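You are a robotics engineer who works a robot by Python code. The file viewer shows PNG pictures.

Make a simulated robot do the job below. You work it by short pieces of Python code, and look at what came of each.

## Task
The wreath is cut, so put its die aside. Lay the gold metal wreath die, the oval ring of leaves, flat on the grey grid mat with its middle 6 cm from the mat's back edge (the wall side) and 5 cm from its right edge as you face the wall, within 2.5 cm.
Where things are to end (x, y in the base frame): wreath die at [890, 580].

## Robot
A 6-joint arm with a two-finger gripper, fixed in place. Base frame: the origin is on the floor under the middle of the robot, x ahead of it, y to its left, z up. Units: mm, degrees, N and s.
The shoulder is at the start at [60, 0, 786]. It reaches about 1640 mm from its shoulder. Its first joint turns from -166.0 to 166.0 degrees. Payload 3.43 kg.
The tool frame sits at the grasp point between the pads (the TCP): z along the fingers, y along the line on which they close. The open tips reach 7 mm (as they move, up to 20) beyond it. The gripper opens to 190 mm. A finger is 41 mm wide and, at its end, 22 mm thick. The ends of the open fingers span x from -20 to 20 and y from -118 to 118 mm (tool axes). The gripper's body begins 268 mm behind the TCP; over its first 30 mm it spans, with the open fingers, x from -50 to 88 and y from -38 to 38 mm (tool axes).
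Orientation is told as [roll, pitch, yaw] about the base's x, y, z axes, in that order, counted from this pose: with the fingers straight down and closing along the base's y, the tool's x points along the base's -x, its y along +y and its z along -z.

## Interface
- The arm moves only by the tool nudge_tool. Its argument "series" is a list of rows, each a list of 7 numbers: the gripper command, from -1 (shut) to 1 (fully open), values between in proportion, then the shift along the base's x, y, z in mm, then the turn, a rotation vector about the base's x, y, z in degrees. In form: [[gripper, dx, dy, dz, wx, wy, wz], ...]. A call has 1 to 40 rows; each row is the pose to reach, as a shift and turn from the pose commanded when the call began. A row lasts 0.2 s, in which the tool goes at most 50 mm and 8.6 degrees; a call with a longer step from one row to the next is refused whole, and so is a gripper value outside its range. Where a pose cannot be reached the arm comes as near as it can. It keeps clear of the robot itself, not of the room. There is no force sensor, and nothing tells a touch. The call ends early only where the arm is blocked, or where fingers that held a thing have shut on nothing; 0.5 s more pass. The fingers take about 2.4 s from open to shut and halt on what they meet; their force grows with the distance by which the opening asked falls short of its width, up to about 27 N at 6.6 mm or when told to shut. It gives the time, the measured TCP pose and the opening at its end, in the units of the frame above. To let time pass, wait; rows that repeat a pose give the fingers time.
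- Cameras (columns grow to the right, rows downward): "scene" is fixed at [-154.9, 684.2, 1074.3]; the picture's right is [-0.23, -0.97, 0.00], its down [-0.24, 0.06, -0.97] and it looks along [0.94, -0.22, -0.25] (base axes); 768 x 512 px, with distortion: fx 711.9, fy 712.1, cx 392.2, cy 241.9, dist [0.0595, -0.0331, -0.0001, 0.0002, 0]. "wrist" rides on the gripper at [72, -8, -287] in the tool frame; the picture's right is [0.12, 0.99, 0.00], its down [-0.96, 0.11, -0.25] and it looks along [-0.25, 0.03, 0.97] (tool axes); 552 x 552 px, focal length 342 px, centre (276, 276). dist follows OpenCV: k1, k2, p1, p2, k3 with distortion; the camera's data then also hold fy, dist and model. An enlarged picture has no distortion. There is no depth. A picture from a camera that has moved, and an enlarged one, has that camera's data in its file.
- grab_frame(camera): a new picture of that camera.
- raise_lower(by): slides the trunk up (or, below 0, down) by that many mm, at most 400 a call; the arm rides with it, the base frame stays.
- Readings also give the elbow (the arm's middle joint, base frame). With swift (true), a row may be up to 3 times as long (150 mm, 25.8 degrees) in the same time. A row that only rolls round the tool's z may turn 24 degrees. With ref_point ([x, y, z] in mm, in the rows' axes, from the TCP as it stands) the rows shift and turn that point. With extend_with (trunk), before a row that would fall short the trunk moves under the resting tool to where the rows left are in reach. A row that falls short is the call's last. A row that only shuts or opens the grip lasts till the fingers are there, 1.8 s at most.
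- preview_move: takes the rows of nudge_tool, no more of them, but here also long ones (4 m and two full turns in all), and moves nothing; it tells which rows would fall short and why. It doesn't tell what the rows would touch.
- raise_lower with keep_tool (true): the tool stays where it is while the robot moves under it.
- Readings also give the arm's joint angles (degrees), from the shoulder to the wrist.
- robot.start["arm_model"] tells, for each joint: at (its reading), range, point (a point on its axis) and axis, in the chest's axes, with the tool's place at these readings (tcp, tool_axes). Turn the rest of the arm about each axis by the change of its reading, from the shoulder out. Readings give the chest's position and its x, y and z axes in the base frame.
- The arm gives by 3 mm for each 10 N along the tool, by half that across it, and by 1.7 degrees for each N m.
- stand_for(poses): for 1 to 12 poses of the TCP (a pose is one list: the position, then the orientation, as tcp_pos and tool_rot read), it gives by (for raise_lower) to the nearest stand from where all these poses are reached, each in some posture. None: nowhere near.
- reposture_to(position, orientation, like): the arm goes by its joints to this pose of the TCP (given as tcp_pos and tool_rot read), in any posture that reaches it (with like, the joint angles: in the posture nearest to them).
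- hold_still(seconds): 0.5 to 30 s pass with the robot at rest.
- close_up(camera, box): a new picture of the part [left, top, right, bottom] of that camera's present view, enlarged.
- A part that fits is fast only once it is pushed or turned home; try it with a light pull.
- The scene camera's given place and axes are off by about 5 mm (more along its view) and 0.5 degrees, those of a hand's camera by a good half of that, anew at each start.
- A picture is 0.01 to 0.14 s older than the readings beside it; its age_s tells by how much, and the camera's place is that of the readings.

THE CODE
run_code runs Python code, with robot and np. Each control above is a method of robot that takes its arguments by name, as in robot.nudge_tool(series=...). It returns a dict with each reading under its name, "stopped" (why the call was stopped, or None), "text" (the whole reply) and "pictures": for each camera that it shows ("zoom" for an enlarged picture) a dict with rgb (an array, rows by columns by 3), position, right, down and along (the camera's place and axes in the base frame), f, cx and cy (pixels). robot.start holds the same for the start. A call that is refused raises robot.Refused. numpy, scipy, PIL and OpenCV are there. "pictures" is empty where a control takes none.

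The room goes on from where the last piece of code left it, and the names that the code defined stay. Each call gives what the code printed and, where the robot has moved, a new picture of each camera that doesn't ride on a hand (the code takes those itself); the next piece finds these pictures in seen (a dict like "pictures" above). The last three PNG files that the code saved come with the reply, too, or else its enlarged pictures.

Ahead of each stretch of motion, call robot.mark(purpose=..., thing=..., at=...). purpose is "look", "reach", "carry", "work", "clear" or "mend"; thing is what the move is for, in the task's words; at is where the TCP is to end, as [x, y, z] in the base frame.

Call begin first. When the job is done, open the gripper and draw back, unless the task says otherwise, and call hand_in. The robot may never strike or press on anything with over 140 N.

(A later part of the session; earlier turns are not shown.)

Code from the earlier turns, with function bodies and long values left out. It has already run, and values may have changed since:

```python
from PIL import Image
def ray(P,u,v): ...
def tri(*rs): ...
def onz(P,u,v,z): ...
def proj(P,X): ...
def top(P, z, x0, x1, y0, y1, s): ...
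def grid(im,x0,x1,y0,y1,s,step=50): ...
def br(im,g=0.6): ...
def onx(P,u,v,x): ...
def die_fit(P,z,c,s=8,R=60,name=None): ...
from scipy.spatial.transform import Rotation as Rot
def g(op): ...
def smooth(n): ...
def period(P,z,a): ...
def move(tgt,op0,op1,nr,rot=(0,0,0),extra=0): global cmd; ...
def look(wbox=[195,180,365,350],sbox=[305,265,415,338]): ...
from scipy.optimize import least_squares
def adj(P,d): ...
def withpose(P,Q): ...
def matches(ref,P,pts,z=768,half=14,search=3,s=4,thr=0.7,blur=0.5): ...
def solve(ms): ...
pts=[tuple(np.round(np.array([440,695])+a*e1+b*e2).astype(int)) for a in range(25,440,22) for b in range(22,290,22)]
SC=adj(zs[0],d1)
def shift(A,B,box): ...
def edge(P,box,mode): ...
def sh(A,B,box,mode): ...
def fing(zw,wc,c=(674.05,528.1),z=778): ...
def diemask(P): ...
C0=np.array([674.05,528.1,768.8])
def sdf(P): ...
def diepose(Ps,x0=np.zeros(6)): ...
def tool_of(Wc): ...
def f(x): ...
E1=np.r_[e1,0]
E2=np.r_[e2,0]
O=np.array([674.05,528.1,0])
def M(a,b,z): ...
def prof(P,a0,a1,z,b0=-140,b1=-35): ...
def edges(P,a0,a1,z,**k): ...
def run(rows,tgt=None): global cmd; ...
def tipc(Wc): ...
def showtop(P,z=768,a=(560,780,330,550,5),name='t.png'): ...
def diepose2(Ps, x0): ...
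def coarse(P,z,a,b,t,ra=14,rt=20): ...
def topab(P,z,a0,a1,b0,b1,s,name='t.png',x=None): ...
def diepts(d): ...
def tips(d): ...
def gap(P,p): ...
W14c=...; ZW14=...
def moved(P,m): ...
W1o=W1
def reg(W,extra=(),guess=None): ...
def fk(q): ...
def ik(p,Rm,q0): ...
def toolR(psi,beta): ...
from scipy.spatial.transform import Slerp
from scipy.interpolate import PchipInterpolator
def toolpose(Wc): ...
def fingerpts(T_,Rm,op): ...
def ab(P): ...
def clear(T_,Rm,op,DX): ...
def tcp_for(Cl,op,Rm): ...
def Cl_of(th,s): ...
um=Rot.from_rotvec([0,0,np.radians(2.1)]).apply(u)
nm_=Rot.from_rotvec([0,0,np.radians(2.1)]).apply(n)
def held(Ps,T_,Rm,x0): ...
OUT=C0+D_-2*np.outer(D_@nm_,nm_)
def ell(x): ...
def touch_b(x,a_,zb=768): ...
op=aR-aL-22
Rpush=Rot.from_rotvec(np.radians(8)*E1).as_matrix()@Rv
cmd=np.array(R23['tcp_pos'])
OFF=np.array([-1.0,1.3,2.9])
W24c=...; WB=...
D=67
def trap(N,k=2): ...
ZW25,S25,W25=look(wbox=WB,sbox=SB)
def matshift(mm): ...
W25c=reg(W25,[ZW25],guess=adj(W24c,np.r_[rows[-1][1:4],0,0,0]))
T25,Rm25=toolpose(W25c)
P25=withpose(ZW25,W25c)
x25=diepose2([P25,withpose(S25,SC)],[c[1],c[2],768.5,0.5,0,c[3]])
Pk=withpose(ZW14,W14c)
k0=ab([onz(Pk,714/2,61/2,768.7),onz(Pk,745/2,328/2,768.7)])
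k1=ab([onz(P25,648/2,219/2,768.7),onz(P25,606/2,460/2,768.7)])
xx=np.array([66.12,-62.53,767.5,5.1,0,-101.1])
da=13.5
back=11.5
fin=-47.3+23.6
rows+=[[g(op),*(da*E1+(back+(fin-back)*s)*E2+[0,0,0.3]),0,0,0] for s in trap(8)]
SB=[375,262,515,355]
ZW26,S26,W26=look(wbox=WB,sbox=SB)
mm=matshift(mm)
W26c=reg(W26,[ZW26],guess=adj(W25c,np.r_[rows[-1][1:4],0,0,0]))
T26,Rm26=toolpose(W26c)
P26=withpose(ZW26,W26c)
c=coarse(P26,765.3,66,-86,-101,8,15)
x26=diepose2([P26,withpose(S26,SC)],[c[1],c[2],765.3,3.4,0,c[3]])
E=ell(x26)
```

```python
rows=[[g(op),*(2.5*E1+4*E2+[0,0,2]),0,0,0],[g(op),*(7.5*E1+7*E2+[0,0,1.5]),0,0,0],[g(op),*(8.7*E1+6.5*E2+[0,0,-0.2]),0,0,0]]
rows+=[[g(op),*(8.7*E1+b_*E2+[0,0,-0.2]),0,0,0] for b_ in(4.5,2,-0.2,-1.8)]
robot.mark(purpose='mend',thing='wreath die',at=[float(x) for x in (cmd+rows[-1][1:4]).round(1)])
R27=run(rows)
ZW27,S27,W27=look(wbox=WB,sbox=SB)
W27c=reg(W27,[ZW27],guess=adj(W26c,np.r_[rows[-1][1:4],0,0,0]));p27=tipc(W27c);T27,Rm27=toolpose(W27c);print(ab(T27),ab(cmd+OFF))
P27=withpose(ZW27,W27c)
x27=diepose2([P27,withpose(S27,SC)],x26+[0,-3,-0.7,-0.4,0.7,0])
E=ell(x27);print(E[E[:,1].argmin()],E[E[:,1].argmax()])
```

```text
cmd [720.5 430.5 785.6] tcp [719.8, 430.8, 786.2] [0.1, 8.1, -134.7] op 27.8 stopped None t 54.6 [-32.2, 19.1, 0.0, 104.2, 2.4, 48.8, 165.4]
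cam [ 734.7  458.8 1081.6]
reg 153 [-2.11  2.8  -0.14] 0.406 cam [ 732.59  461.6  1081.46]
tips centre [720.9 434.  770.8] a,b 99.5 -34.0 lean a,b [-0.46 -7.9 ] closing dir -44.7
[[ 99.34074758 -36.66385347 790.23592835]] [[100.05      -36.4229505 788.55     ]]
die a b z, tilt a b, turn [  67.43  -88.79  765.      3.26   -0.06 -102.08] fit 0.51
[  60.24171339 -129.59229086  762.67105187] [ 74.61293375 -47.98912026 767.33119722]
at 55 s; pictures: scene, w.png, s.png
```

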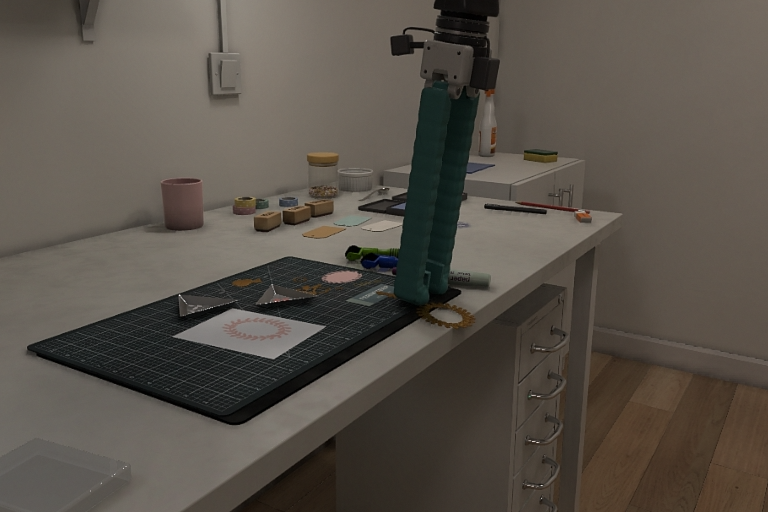

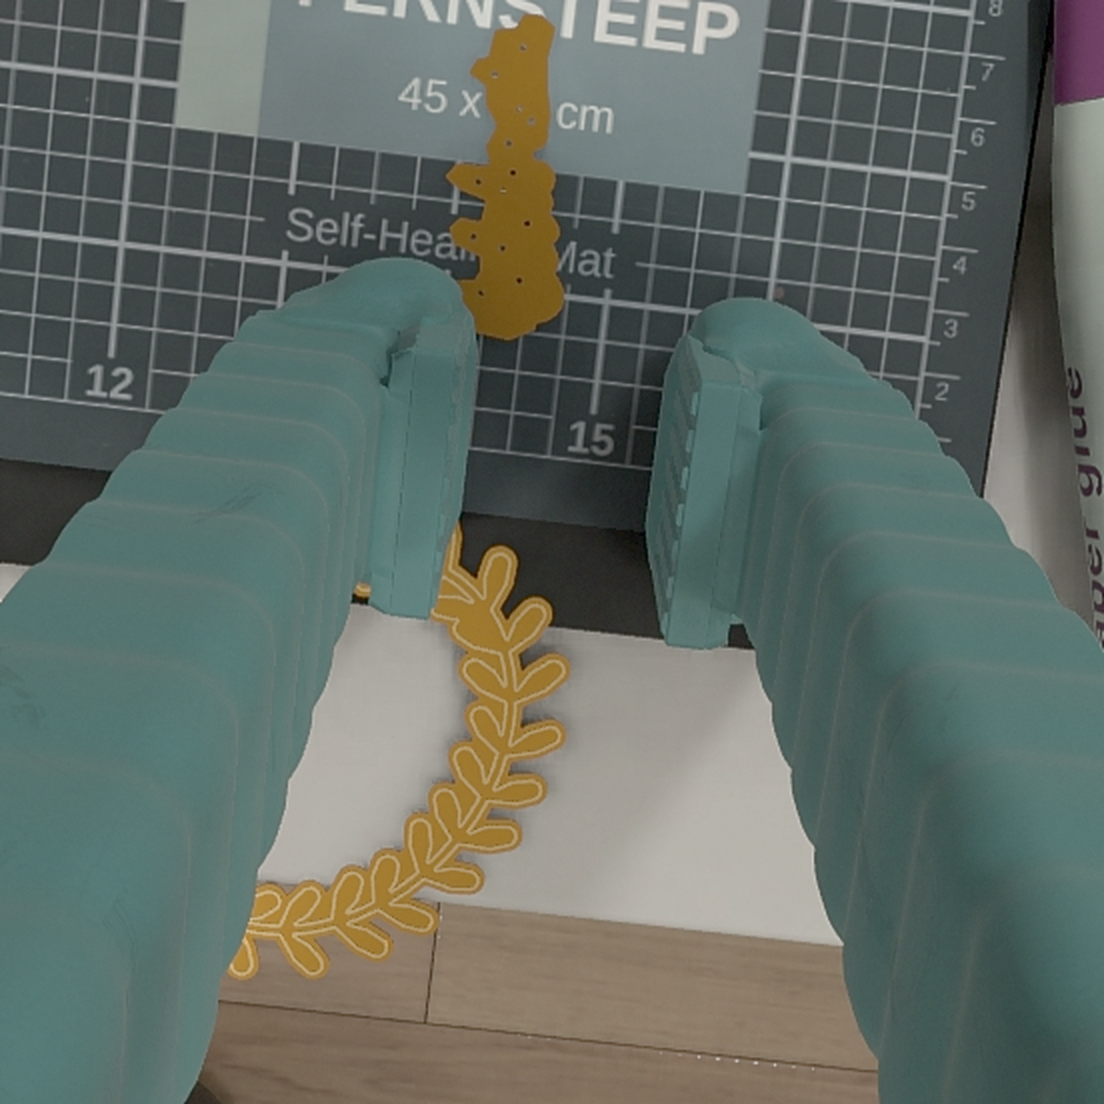

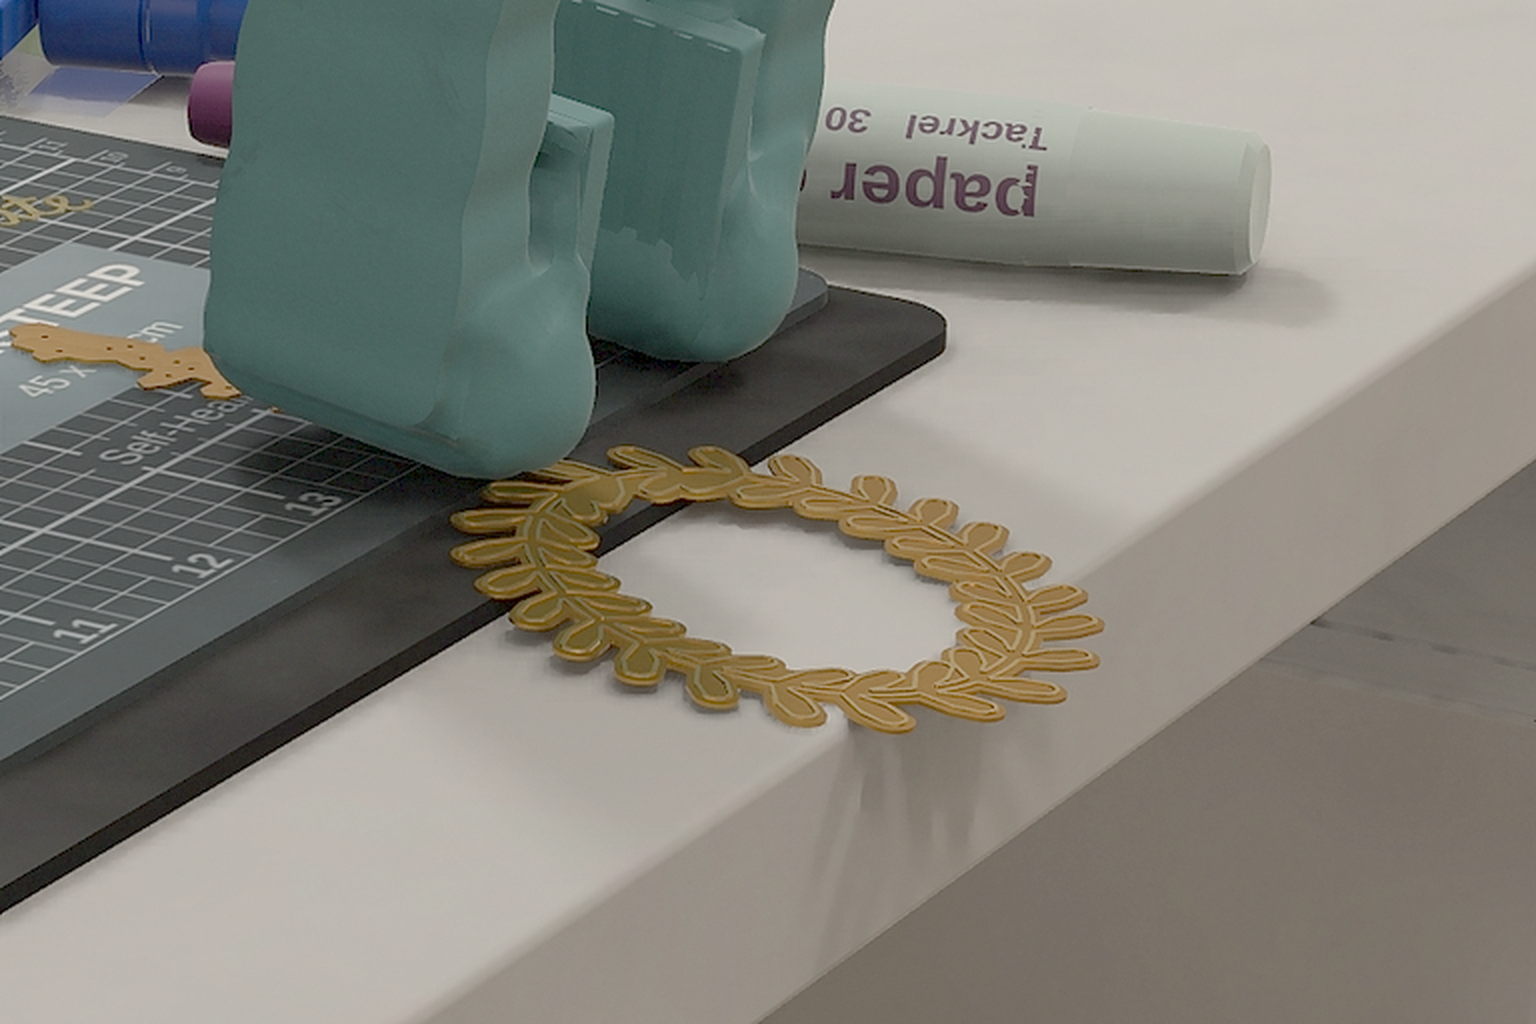

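```python
PSI=34;OPS=58
Rg=toolR(PSI,60);hh=np.array([np.cos(np.radians(PSI)),np.sin(np.radians(PSI)),0]);ZZ=np.array([0,0,1.])
def Cl_of(x,th,s):
    c=M(x[0],x[1],0);E=ell(x);ext=((O+E[:,:1]*E1+E[:,1:2]*E2-c)@hh).max();t_=np.radians(th)
    Q=c+(ext-1.5*np.sin(max(t_,0))-2*ext*np.cos(t_))*hh+(765.8+2*ext*np.sin(t_))*ZZ+2.6*Rg[:,0]
    return Q+s*Rg[:,2]-10.3*Rg[:,1]
Tend=tcp_for(Cl_of(x27,-2.6,14)-5*hh,OPS,Rg);print(ab(Tend))
T0=cmd+OFF+[0,0,0.5];e_=ab(Tend)[0]
key=PchipInterpolator([0,0.1,0.3,0.55,0.78,1],[T0,M(98,-40,798),M(88,-68,804),M(74,-112,800),M(e_[0]-1.5,e_[1]-10,785),Tend])
N=13;rows=[];ok=True;DX=diepts(x27);sl=Slerp([0,1],Rot.from_matrix([Rpush,Rg]));q=R27['joint angles']
for i in range(1,N+1):
    t_=i/N;s=t_*t_*(3-2*t_);sr=np.interp(t_,[0,0.08,0.8,0.9,1],[0,0.02,0.96,1,1])
    T_=key(0.5*s+0.5*t_);Rm=sl(sr).as_matrix();o_=op if i<2 else OPS
    rows.append([g(o_),*(T_-T0),*np.degrees(Rot.from_matrix(Rm@Rpush.T).as_rotvec())])
    c=clear(T_,Rm,o_,DX);q=ik(T_,Rm,q);print(i,c,q.round(0));ok&=c.min()>2
if ok:
    robot.mark(purpose='mend',thing='wreath die',at=[float(x) for x in (cmd+Tend-T0).round(1)])
    R28=run(rows)
    SB=[398,270,548,370];WB=[170,170,390,390]
    ZW28,S28,W28=look(wbox=WB,sbox=SB)
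    W28c=reg(W28,[ZW28],guess=adj(W28,np.array([2.5,2,2,-.3,.33,0])));T28,Rm28=toolpose(W28c);print(ab(T28),ab(Tend),np.degrees(Rot.from_matrix(Rm28@Rg.T).as_rotvec()).round(2))
    P28=withpose(ZW28,W28c)
    x28=diepose2([P28,withpose(S28,SC)],x27);print(clear(T28,Rm28,OPS,diepts(x28)))
```

```text
[[  61.24083752 -106.51521341  772.20973631]]
1 [ 5.1  5.   5.1 21.8] [-32.  19.   0. 104.   2.  49. 165.]
2 [ 8.5  7.6 11.5 37.7] [-33.  17.   0. 106.  -0.  47. 159.]
3 [10.   9.1 17.  37.8] [-34.  16.   0. 108.  -2.  44. 154.]
4 [12.3 11.4 23.  35.4] [-35.  14.   0. 112.  -4.  40. 148.]
5 [10.1 10.7 26.  31.6] [-36.  11.   0. 116.  -6.  37. 142.]
6 [ 9.3  6.9 29.5 29.1] [-36.   9.   0. 120.  -7.  32. 136.]
7 [10.8  6.2 30.2 28.4] [-36.   7.   0. 123.  -9.  28. 130.]
8 [12.2  4.7 27.7 25.6] [-37.   6.   0. 126. -10.  24. 123.]
9 [14.1  5.2 23.1 20.8] [-37.   6.   0. 129. -10.  20. 116.]
10 [15.5  6.1 19.3 17.9] [-36.   6.   0. 131.  -8.  15. 106.]
11 [14.2  6.  14.9 13.8] [-36.   6.   0. 132.  -6.  13.  99.]
12 [11.3  4.8 10.9 10.4] [-36.   6.   0. 132.  -4.  12.  95.]
13 [8.  3.1 7.9 7.5] [-36.   7.   0. 132.  -4.  12.  95.]
cmd [643.6 408.  768.8] tcp [642.8, 408.0, 768.8] [30.3, -0.1, -55.8] op 58.0 stopped None t 57.5 [-35.4, 6.8, 0.0, 132.3, -3.9, 10.8, 95.0]
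cam [ 475.2  381.9 1013. ]
reg 172 [ 1.9   1.36 -0.99] 0.252 cam [ 477.1   383.26 1012.01]
[[  61.31812661 -106.98007395  771.39496166]] [[  61.24083752 -106.51521341  772.20973631]] [ 0.1  -0.43  0.01]
die a b z, tilt a b, turn [  67.36  -88.56  765.07    3.33   -0.01 -101.94] fit 0.56
[8.3 4.1 7.4 6.9]
at 58 s; pictures: scene, w.png, s.png
```

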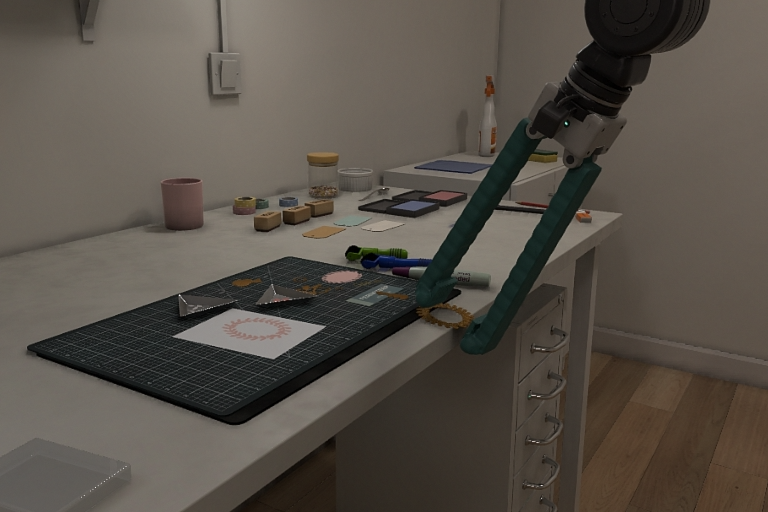

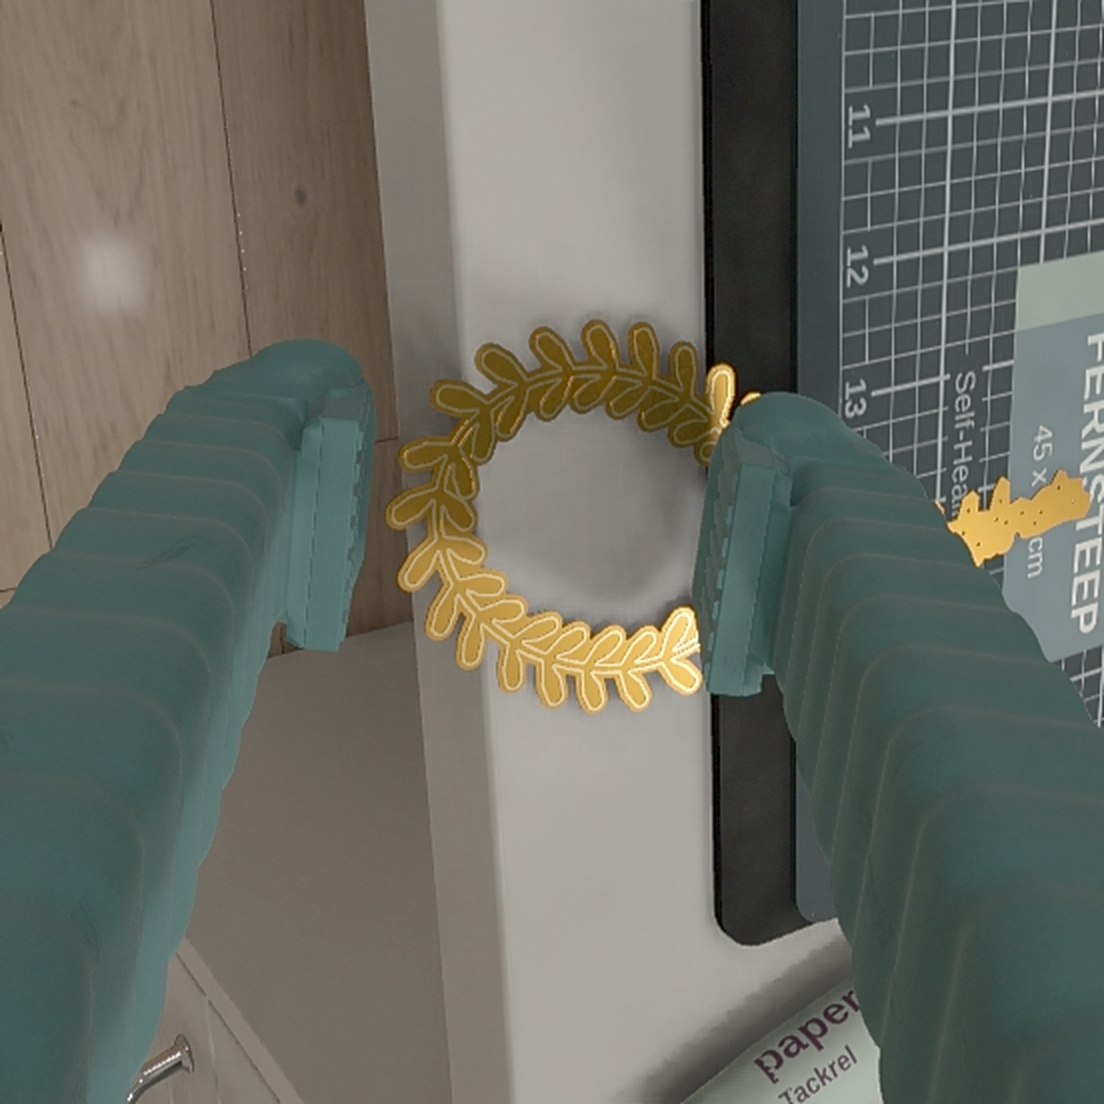

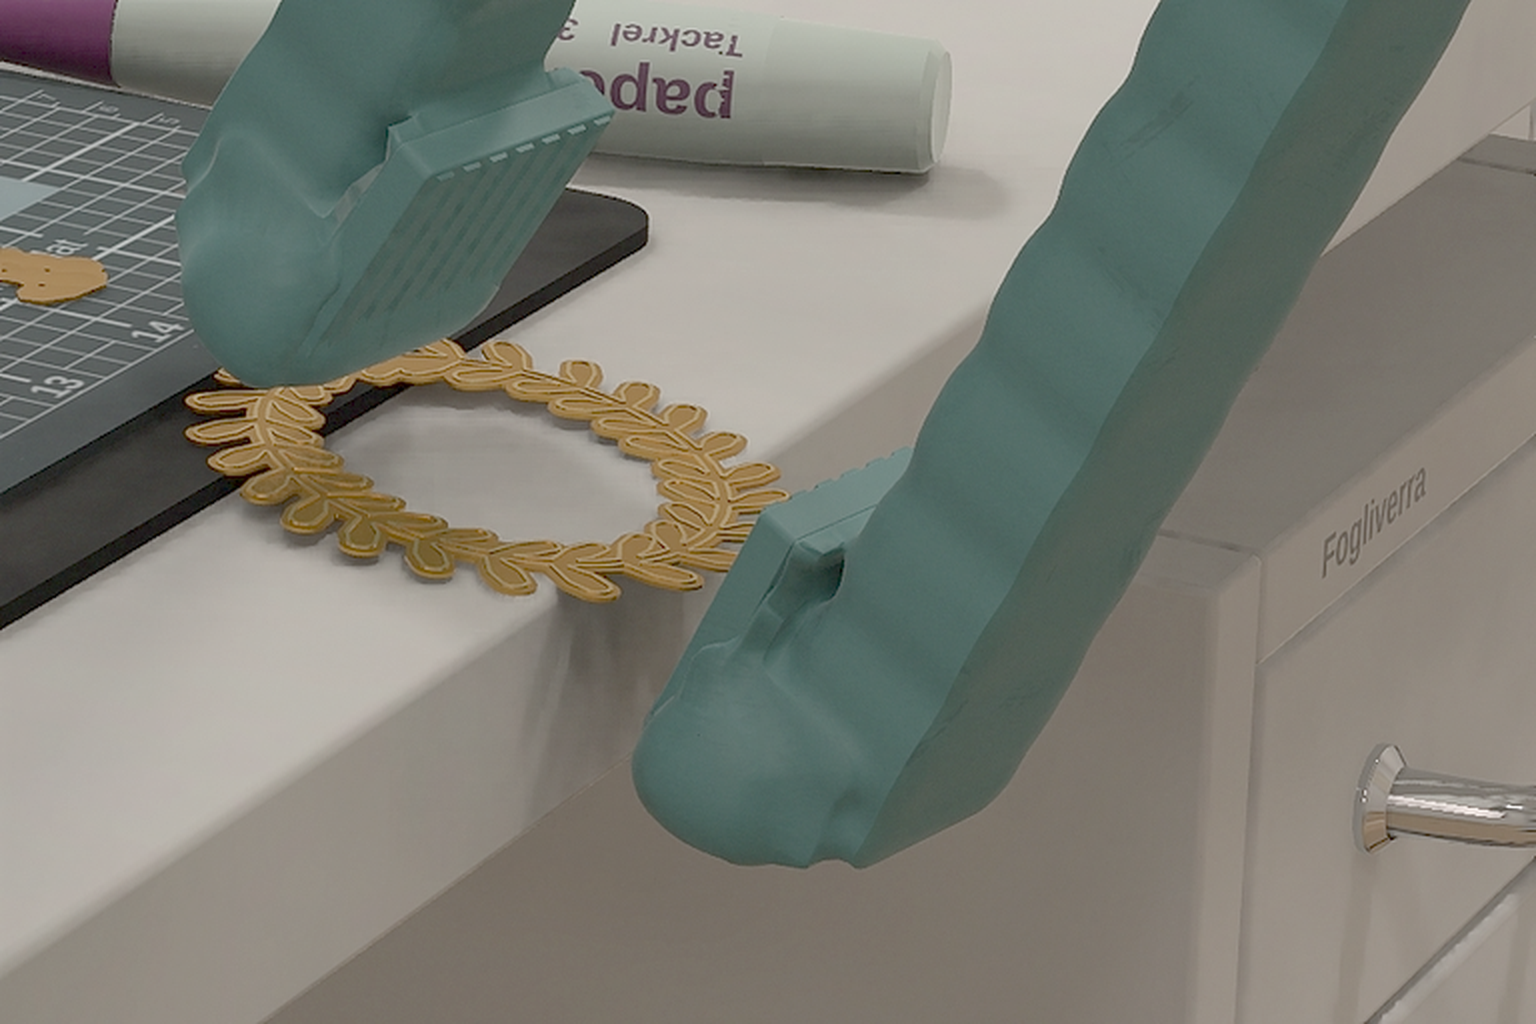

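```python
rows=[]
for th,s in[(-2.6,14),(1.5,14),(8.5,14),(16.5,14.8),(24.5,16.8),(31.5,19.2),(36.5,21.2),(39,22)]:
    dd=tcp_for(Cl_of(x28,th,s),OPS,Rg)-T28-0.2*hh
    rows.append([g(OPS),*dd,0,0,0])
print(clear(T28+rows[0][1:4],Rg,OPS,diepts(x28)),clear(T28+rows[2][1:4],Rg,OPS,diepts(x28)))
robot.mark(purpose='reach',thing='wreath die',at=[float(x) for x in (cmd+dd).round(1)])
R29=run(rows)
SB=[385,235,535,335]
ZW29,S29,W29=look(wbox=WB,sbox=SB)
W29c=reg(W29,[ZW29],guess=adj(W28c,np.r_[dd,0,0,0]));T29,Rm29=toolpose(W29c);print(ab(T29),ab(T28+dd))
P29=withpose(ZW29,W29c)
LOC=np.c_[-(OUT-C0)@um,np.zeros(len(OUT)),(OUT-C0)@nm_]
h29=held([P29,withpose(S29,SC)],T29,Rm29,[-2.6,-14.5,26,-22,-21])
```

```text
[3.1 0.5 7.9 7.2] [ 2.5  0.6 24.2 23.2]
cmd [666.  423.5 819.5] tcp [667.1, 423.7, 820.1] [30.1, -0.1, -56.0] op 58.0 stopped None t 59.5 [-35.4, 5.7, 0.0, 126.2, -2.4, 18.0, 93.5]
cam [ 500.   399.2 1064.9]
reg 146 [-1.6   1.06 -2.17] 0.347 cam [ 498.4   400.26 1062.73]
[[ 65.41983044 -80.01237915 822.44123297]] [[ 66.35654604 -80.27967525 822.06169331]]
held [ -3.  -14.   28.1 -23.1 -22.1] 0.12
at 60 s; pictures: scene, w.png, s.png
```

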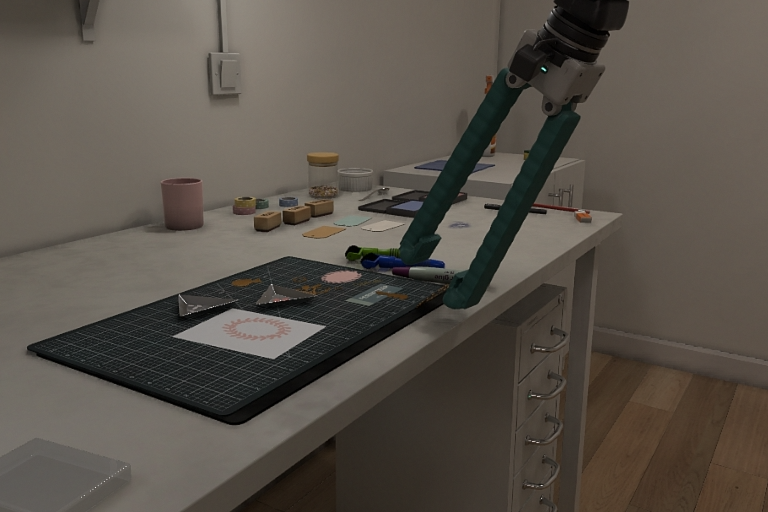

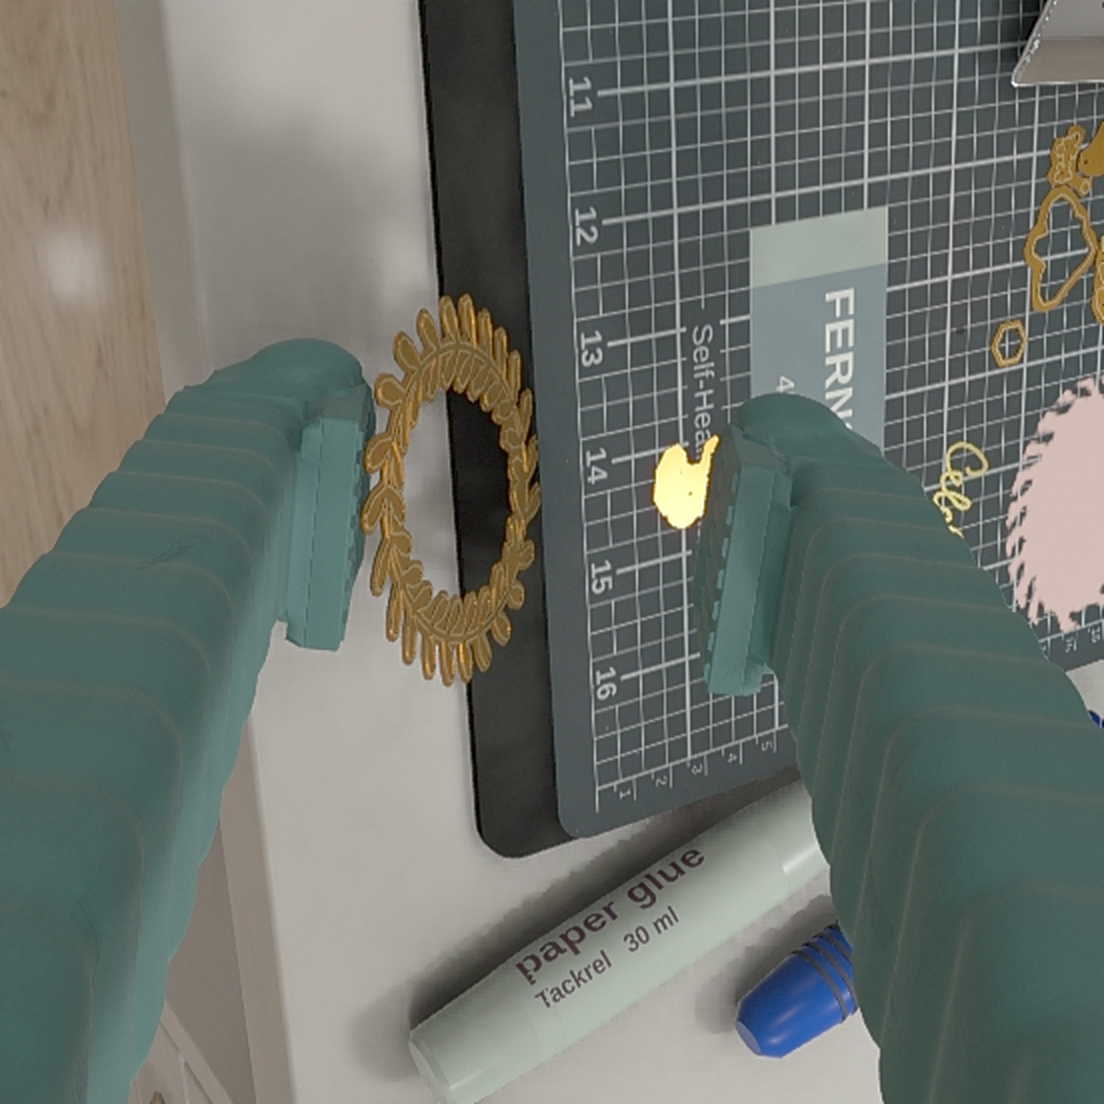

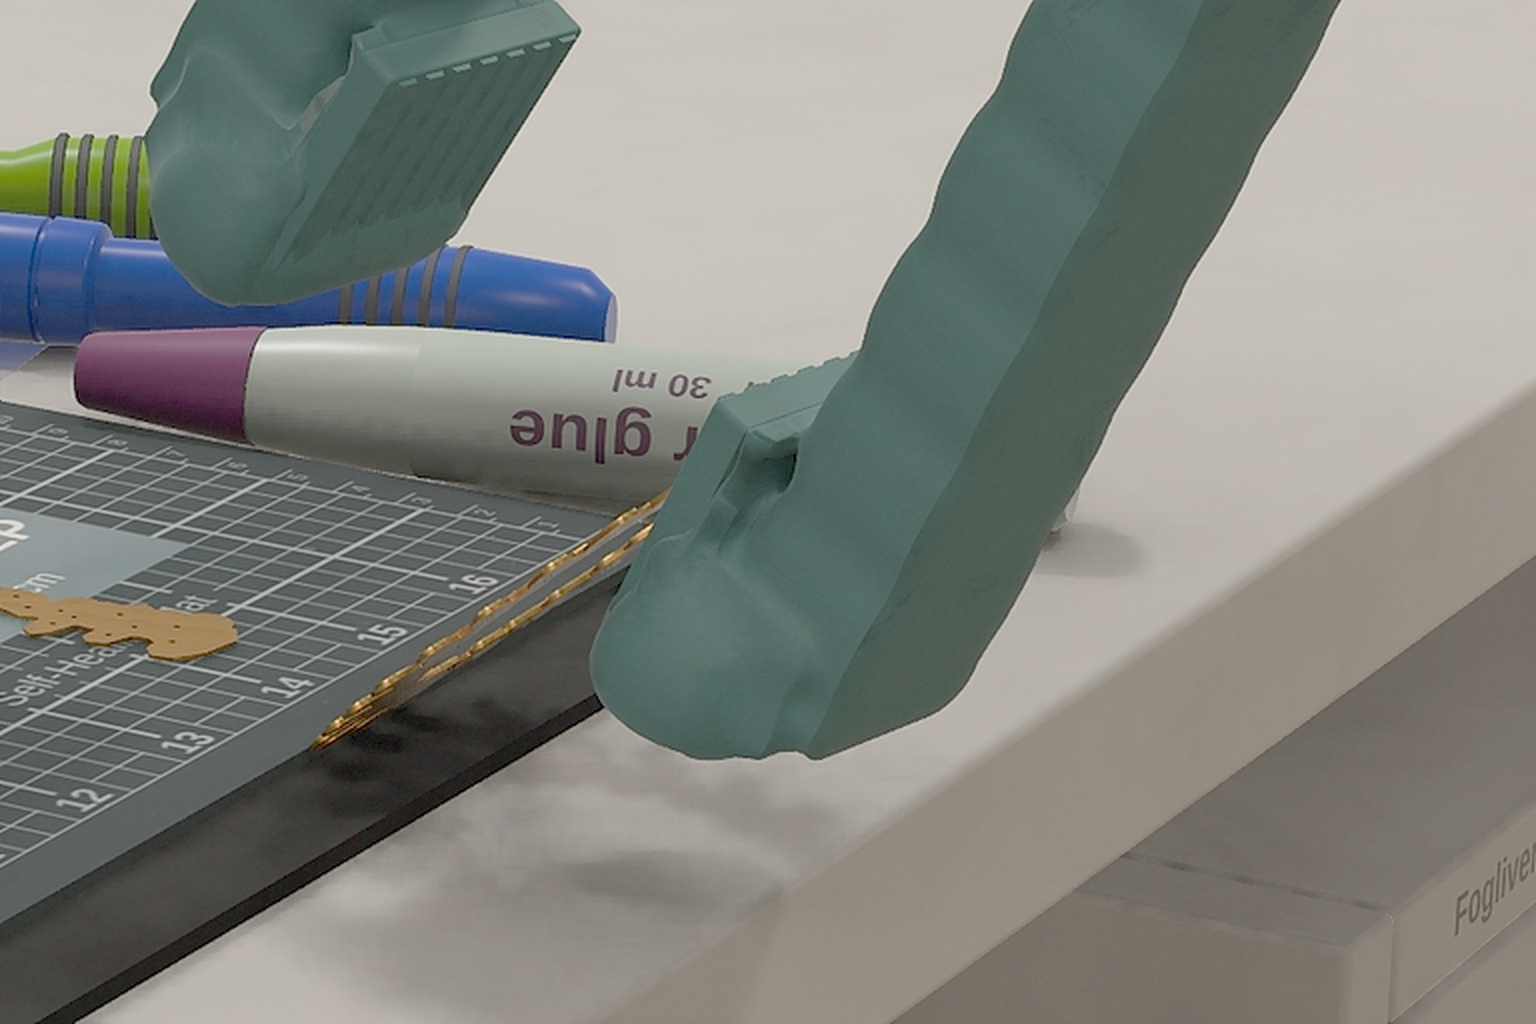

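```python
R30=run([[-1,0,0,0,0,0,0]]*3)
SB=[375,235,525,335];WB2=[205,195,355,345]
ZW30,S30,W30=look(wbox=WB2,sbox=SB)
A30=robot.close_up(camera='wrist',box=[246,242,310,306])['pictures']['zoom']
Image.fromarray(br(A30['rgb'],0.5)).resize((1104,1104),Image.LANCZOS).save('g.png')
W30c=reg(W30,[ZW30],guess=W29c);T30,Rm30=toolpose(W30c);print(ab(T30))
P30=withpose(ZW30,W30c)
h30=held([P30,withpose(S30,SC)],T30,Rm30,[-2.6,0,23.5,-22,0])
```

```text
cmd [666.  423.5 819.5] tcp [664.7, 423.3, 819.8] [30.2, -0.1, -56.0] op 0.3 stopped None t 61.5 [-35.4, 5.7, 0.0, 126.3, -2.5, 17.8, 93.5]
cam [ 497.8  398.8 1063.9]
reg 130 [ 0.3   1.12 -1.35] 0.43 cam [ 498.1   399.92 1062.55]
[[ 65.65647085 -80.56588157 822.29836449]]
held [ -0.4   0.1  23.  -26.   -1.5] 0.6
at 62 s; pictures: scene, w.png, s.png, g.png
```

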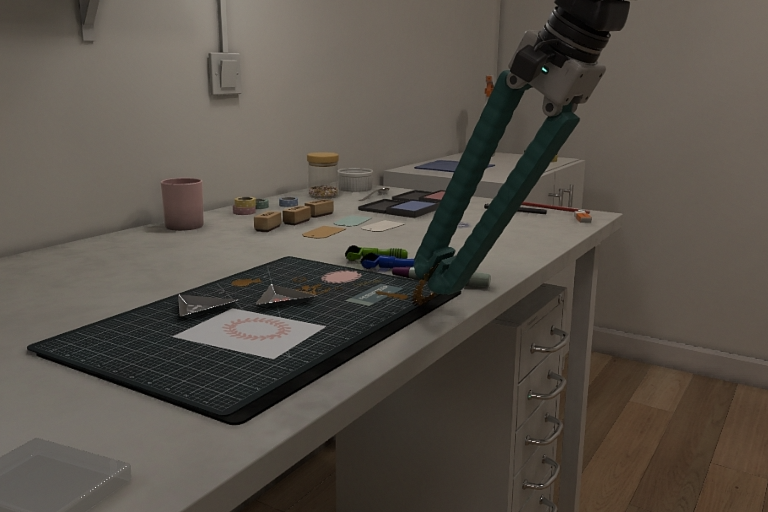

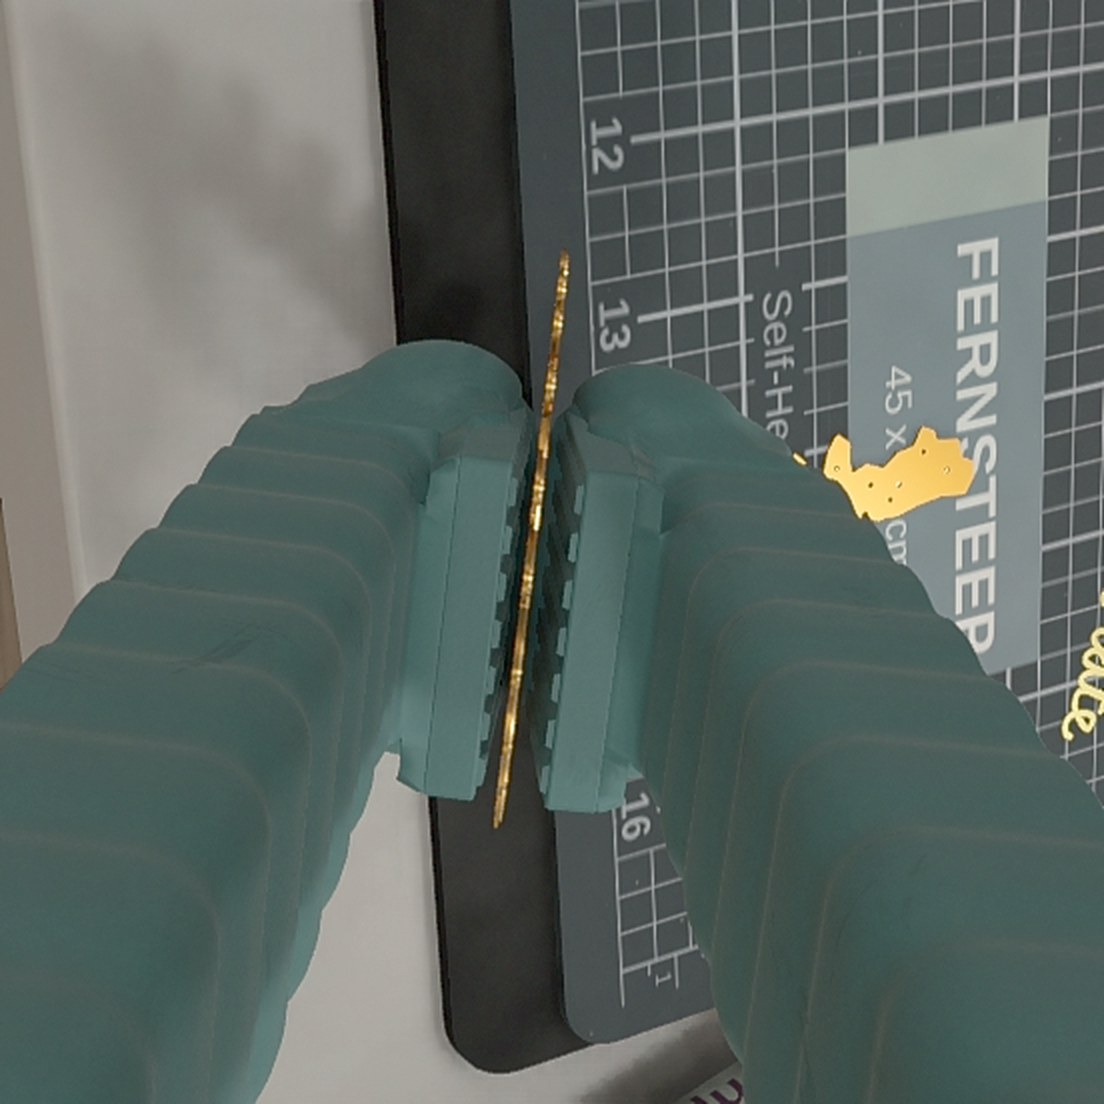

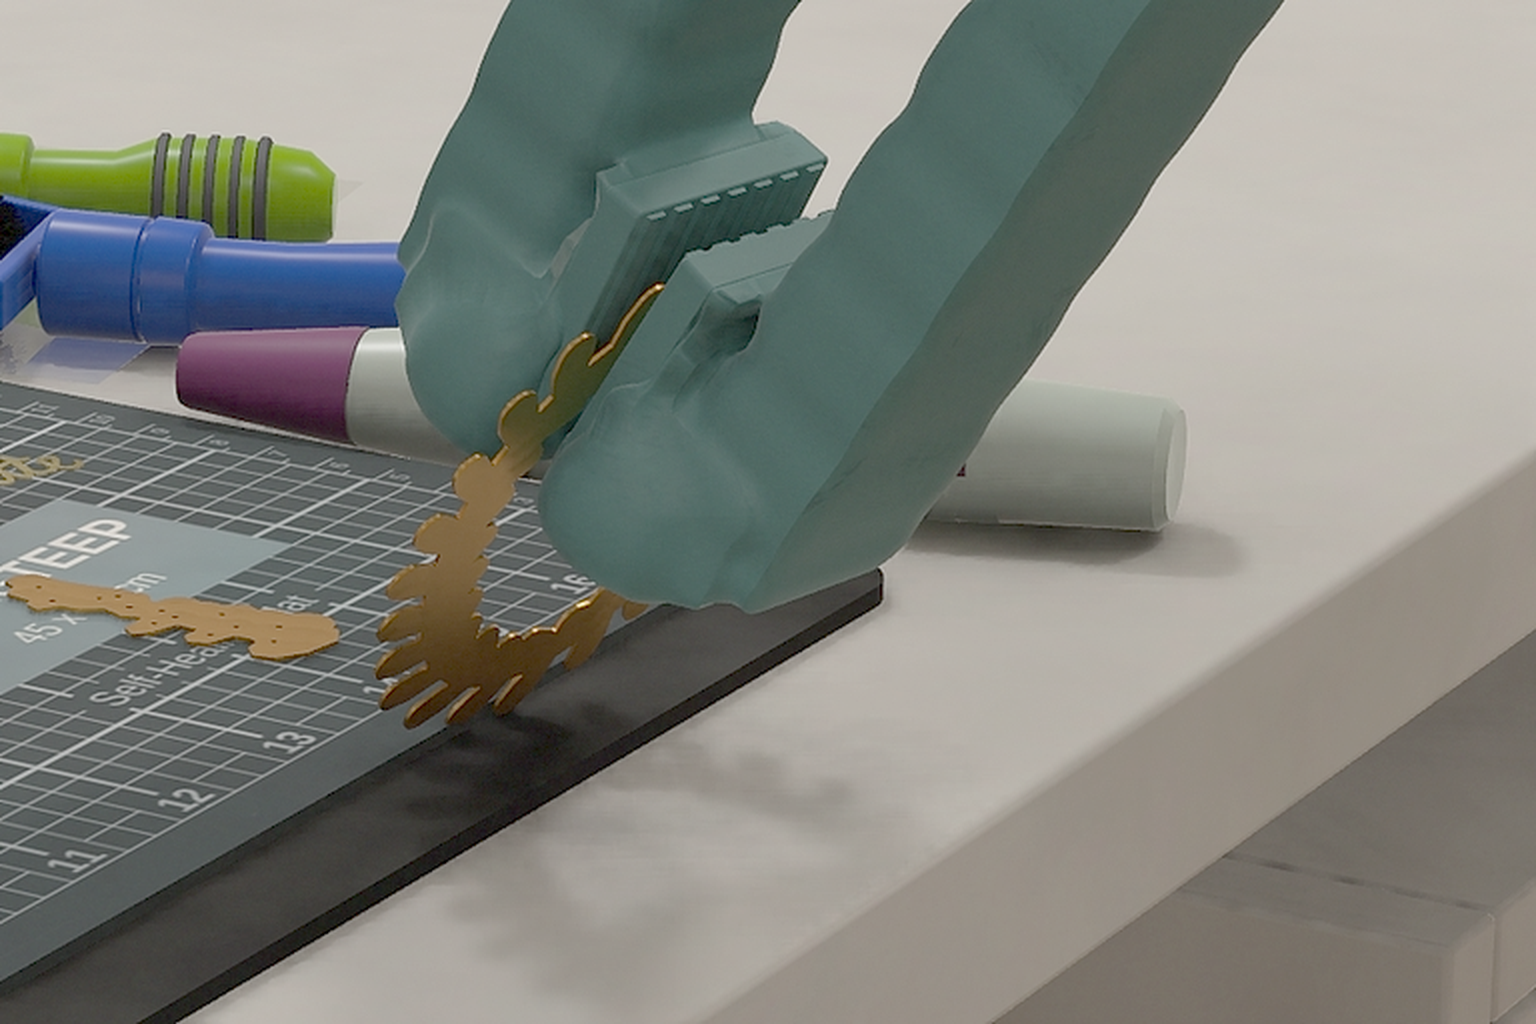

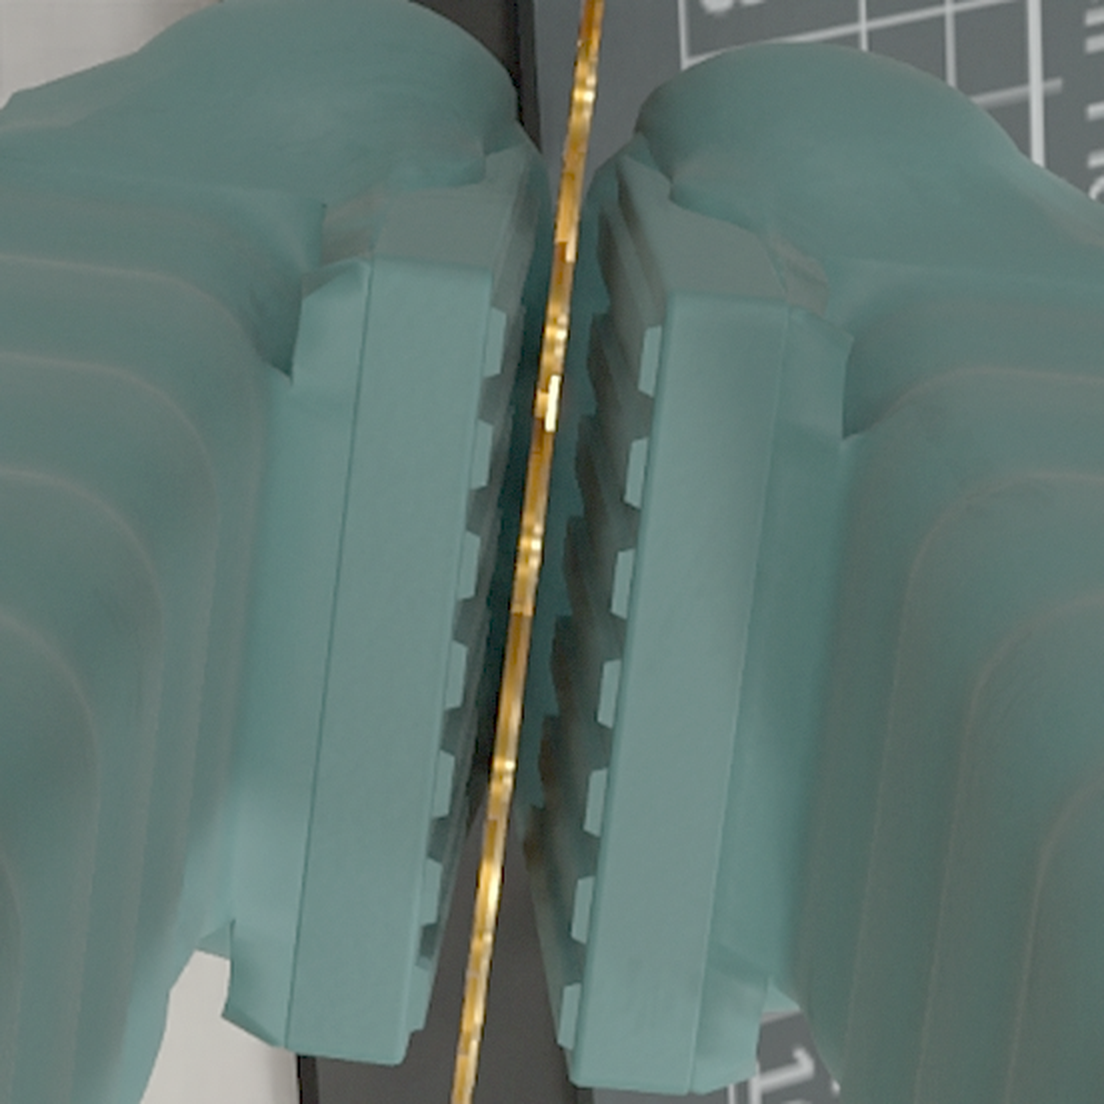

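```python
robot.mark(purpose='carry',thing='wreath die',at=[897,580,818])
dd=-9*Rg[:,2]
R31=run([[-1,*(dd*s),0,0,0] for s in(0.3,0.75,1)])
ZW31,S31,W31=look(wbox=WB2,sbox=SB)
W31c=reg(W31,[ZW31],guess=adj(W30c,np.r_[dd,0,0,0]));T31,Rm31=toolpose(W31c);print(ab(T31))
P31=withpose(ZW31,W31c)
h31=held([P31,withpose(S31,SC)],T31,Rm31,h30+[0,0,2,0,0])
```

```text
cmd [662.3 420.9 827.3] tcp [661.2, 419.8, 826.5] [30.2, -0.1, -56.0] op 0.3 stopped None t 62.4 [-35.4, 4.9, 0.0, 126.3, -2.4, 18.6, 93.5]
cam [ 494.3  395.8 1070.1]
reg 124 [-0.26  1.77  0.06] 0.47 cam [ 494.04  397.57 1070.16]
[[ 64.36641516 -85.33463769 829.74206041]]
held [ -5.9   0.8  27.8 -26.   -1. ] 0.21
at 62 s; pictures: scene, w.png, s.png
```

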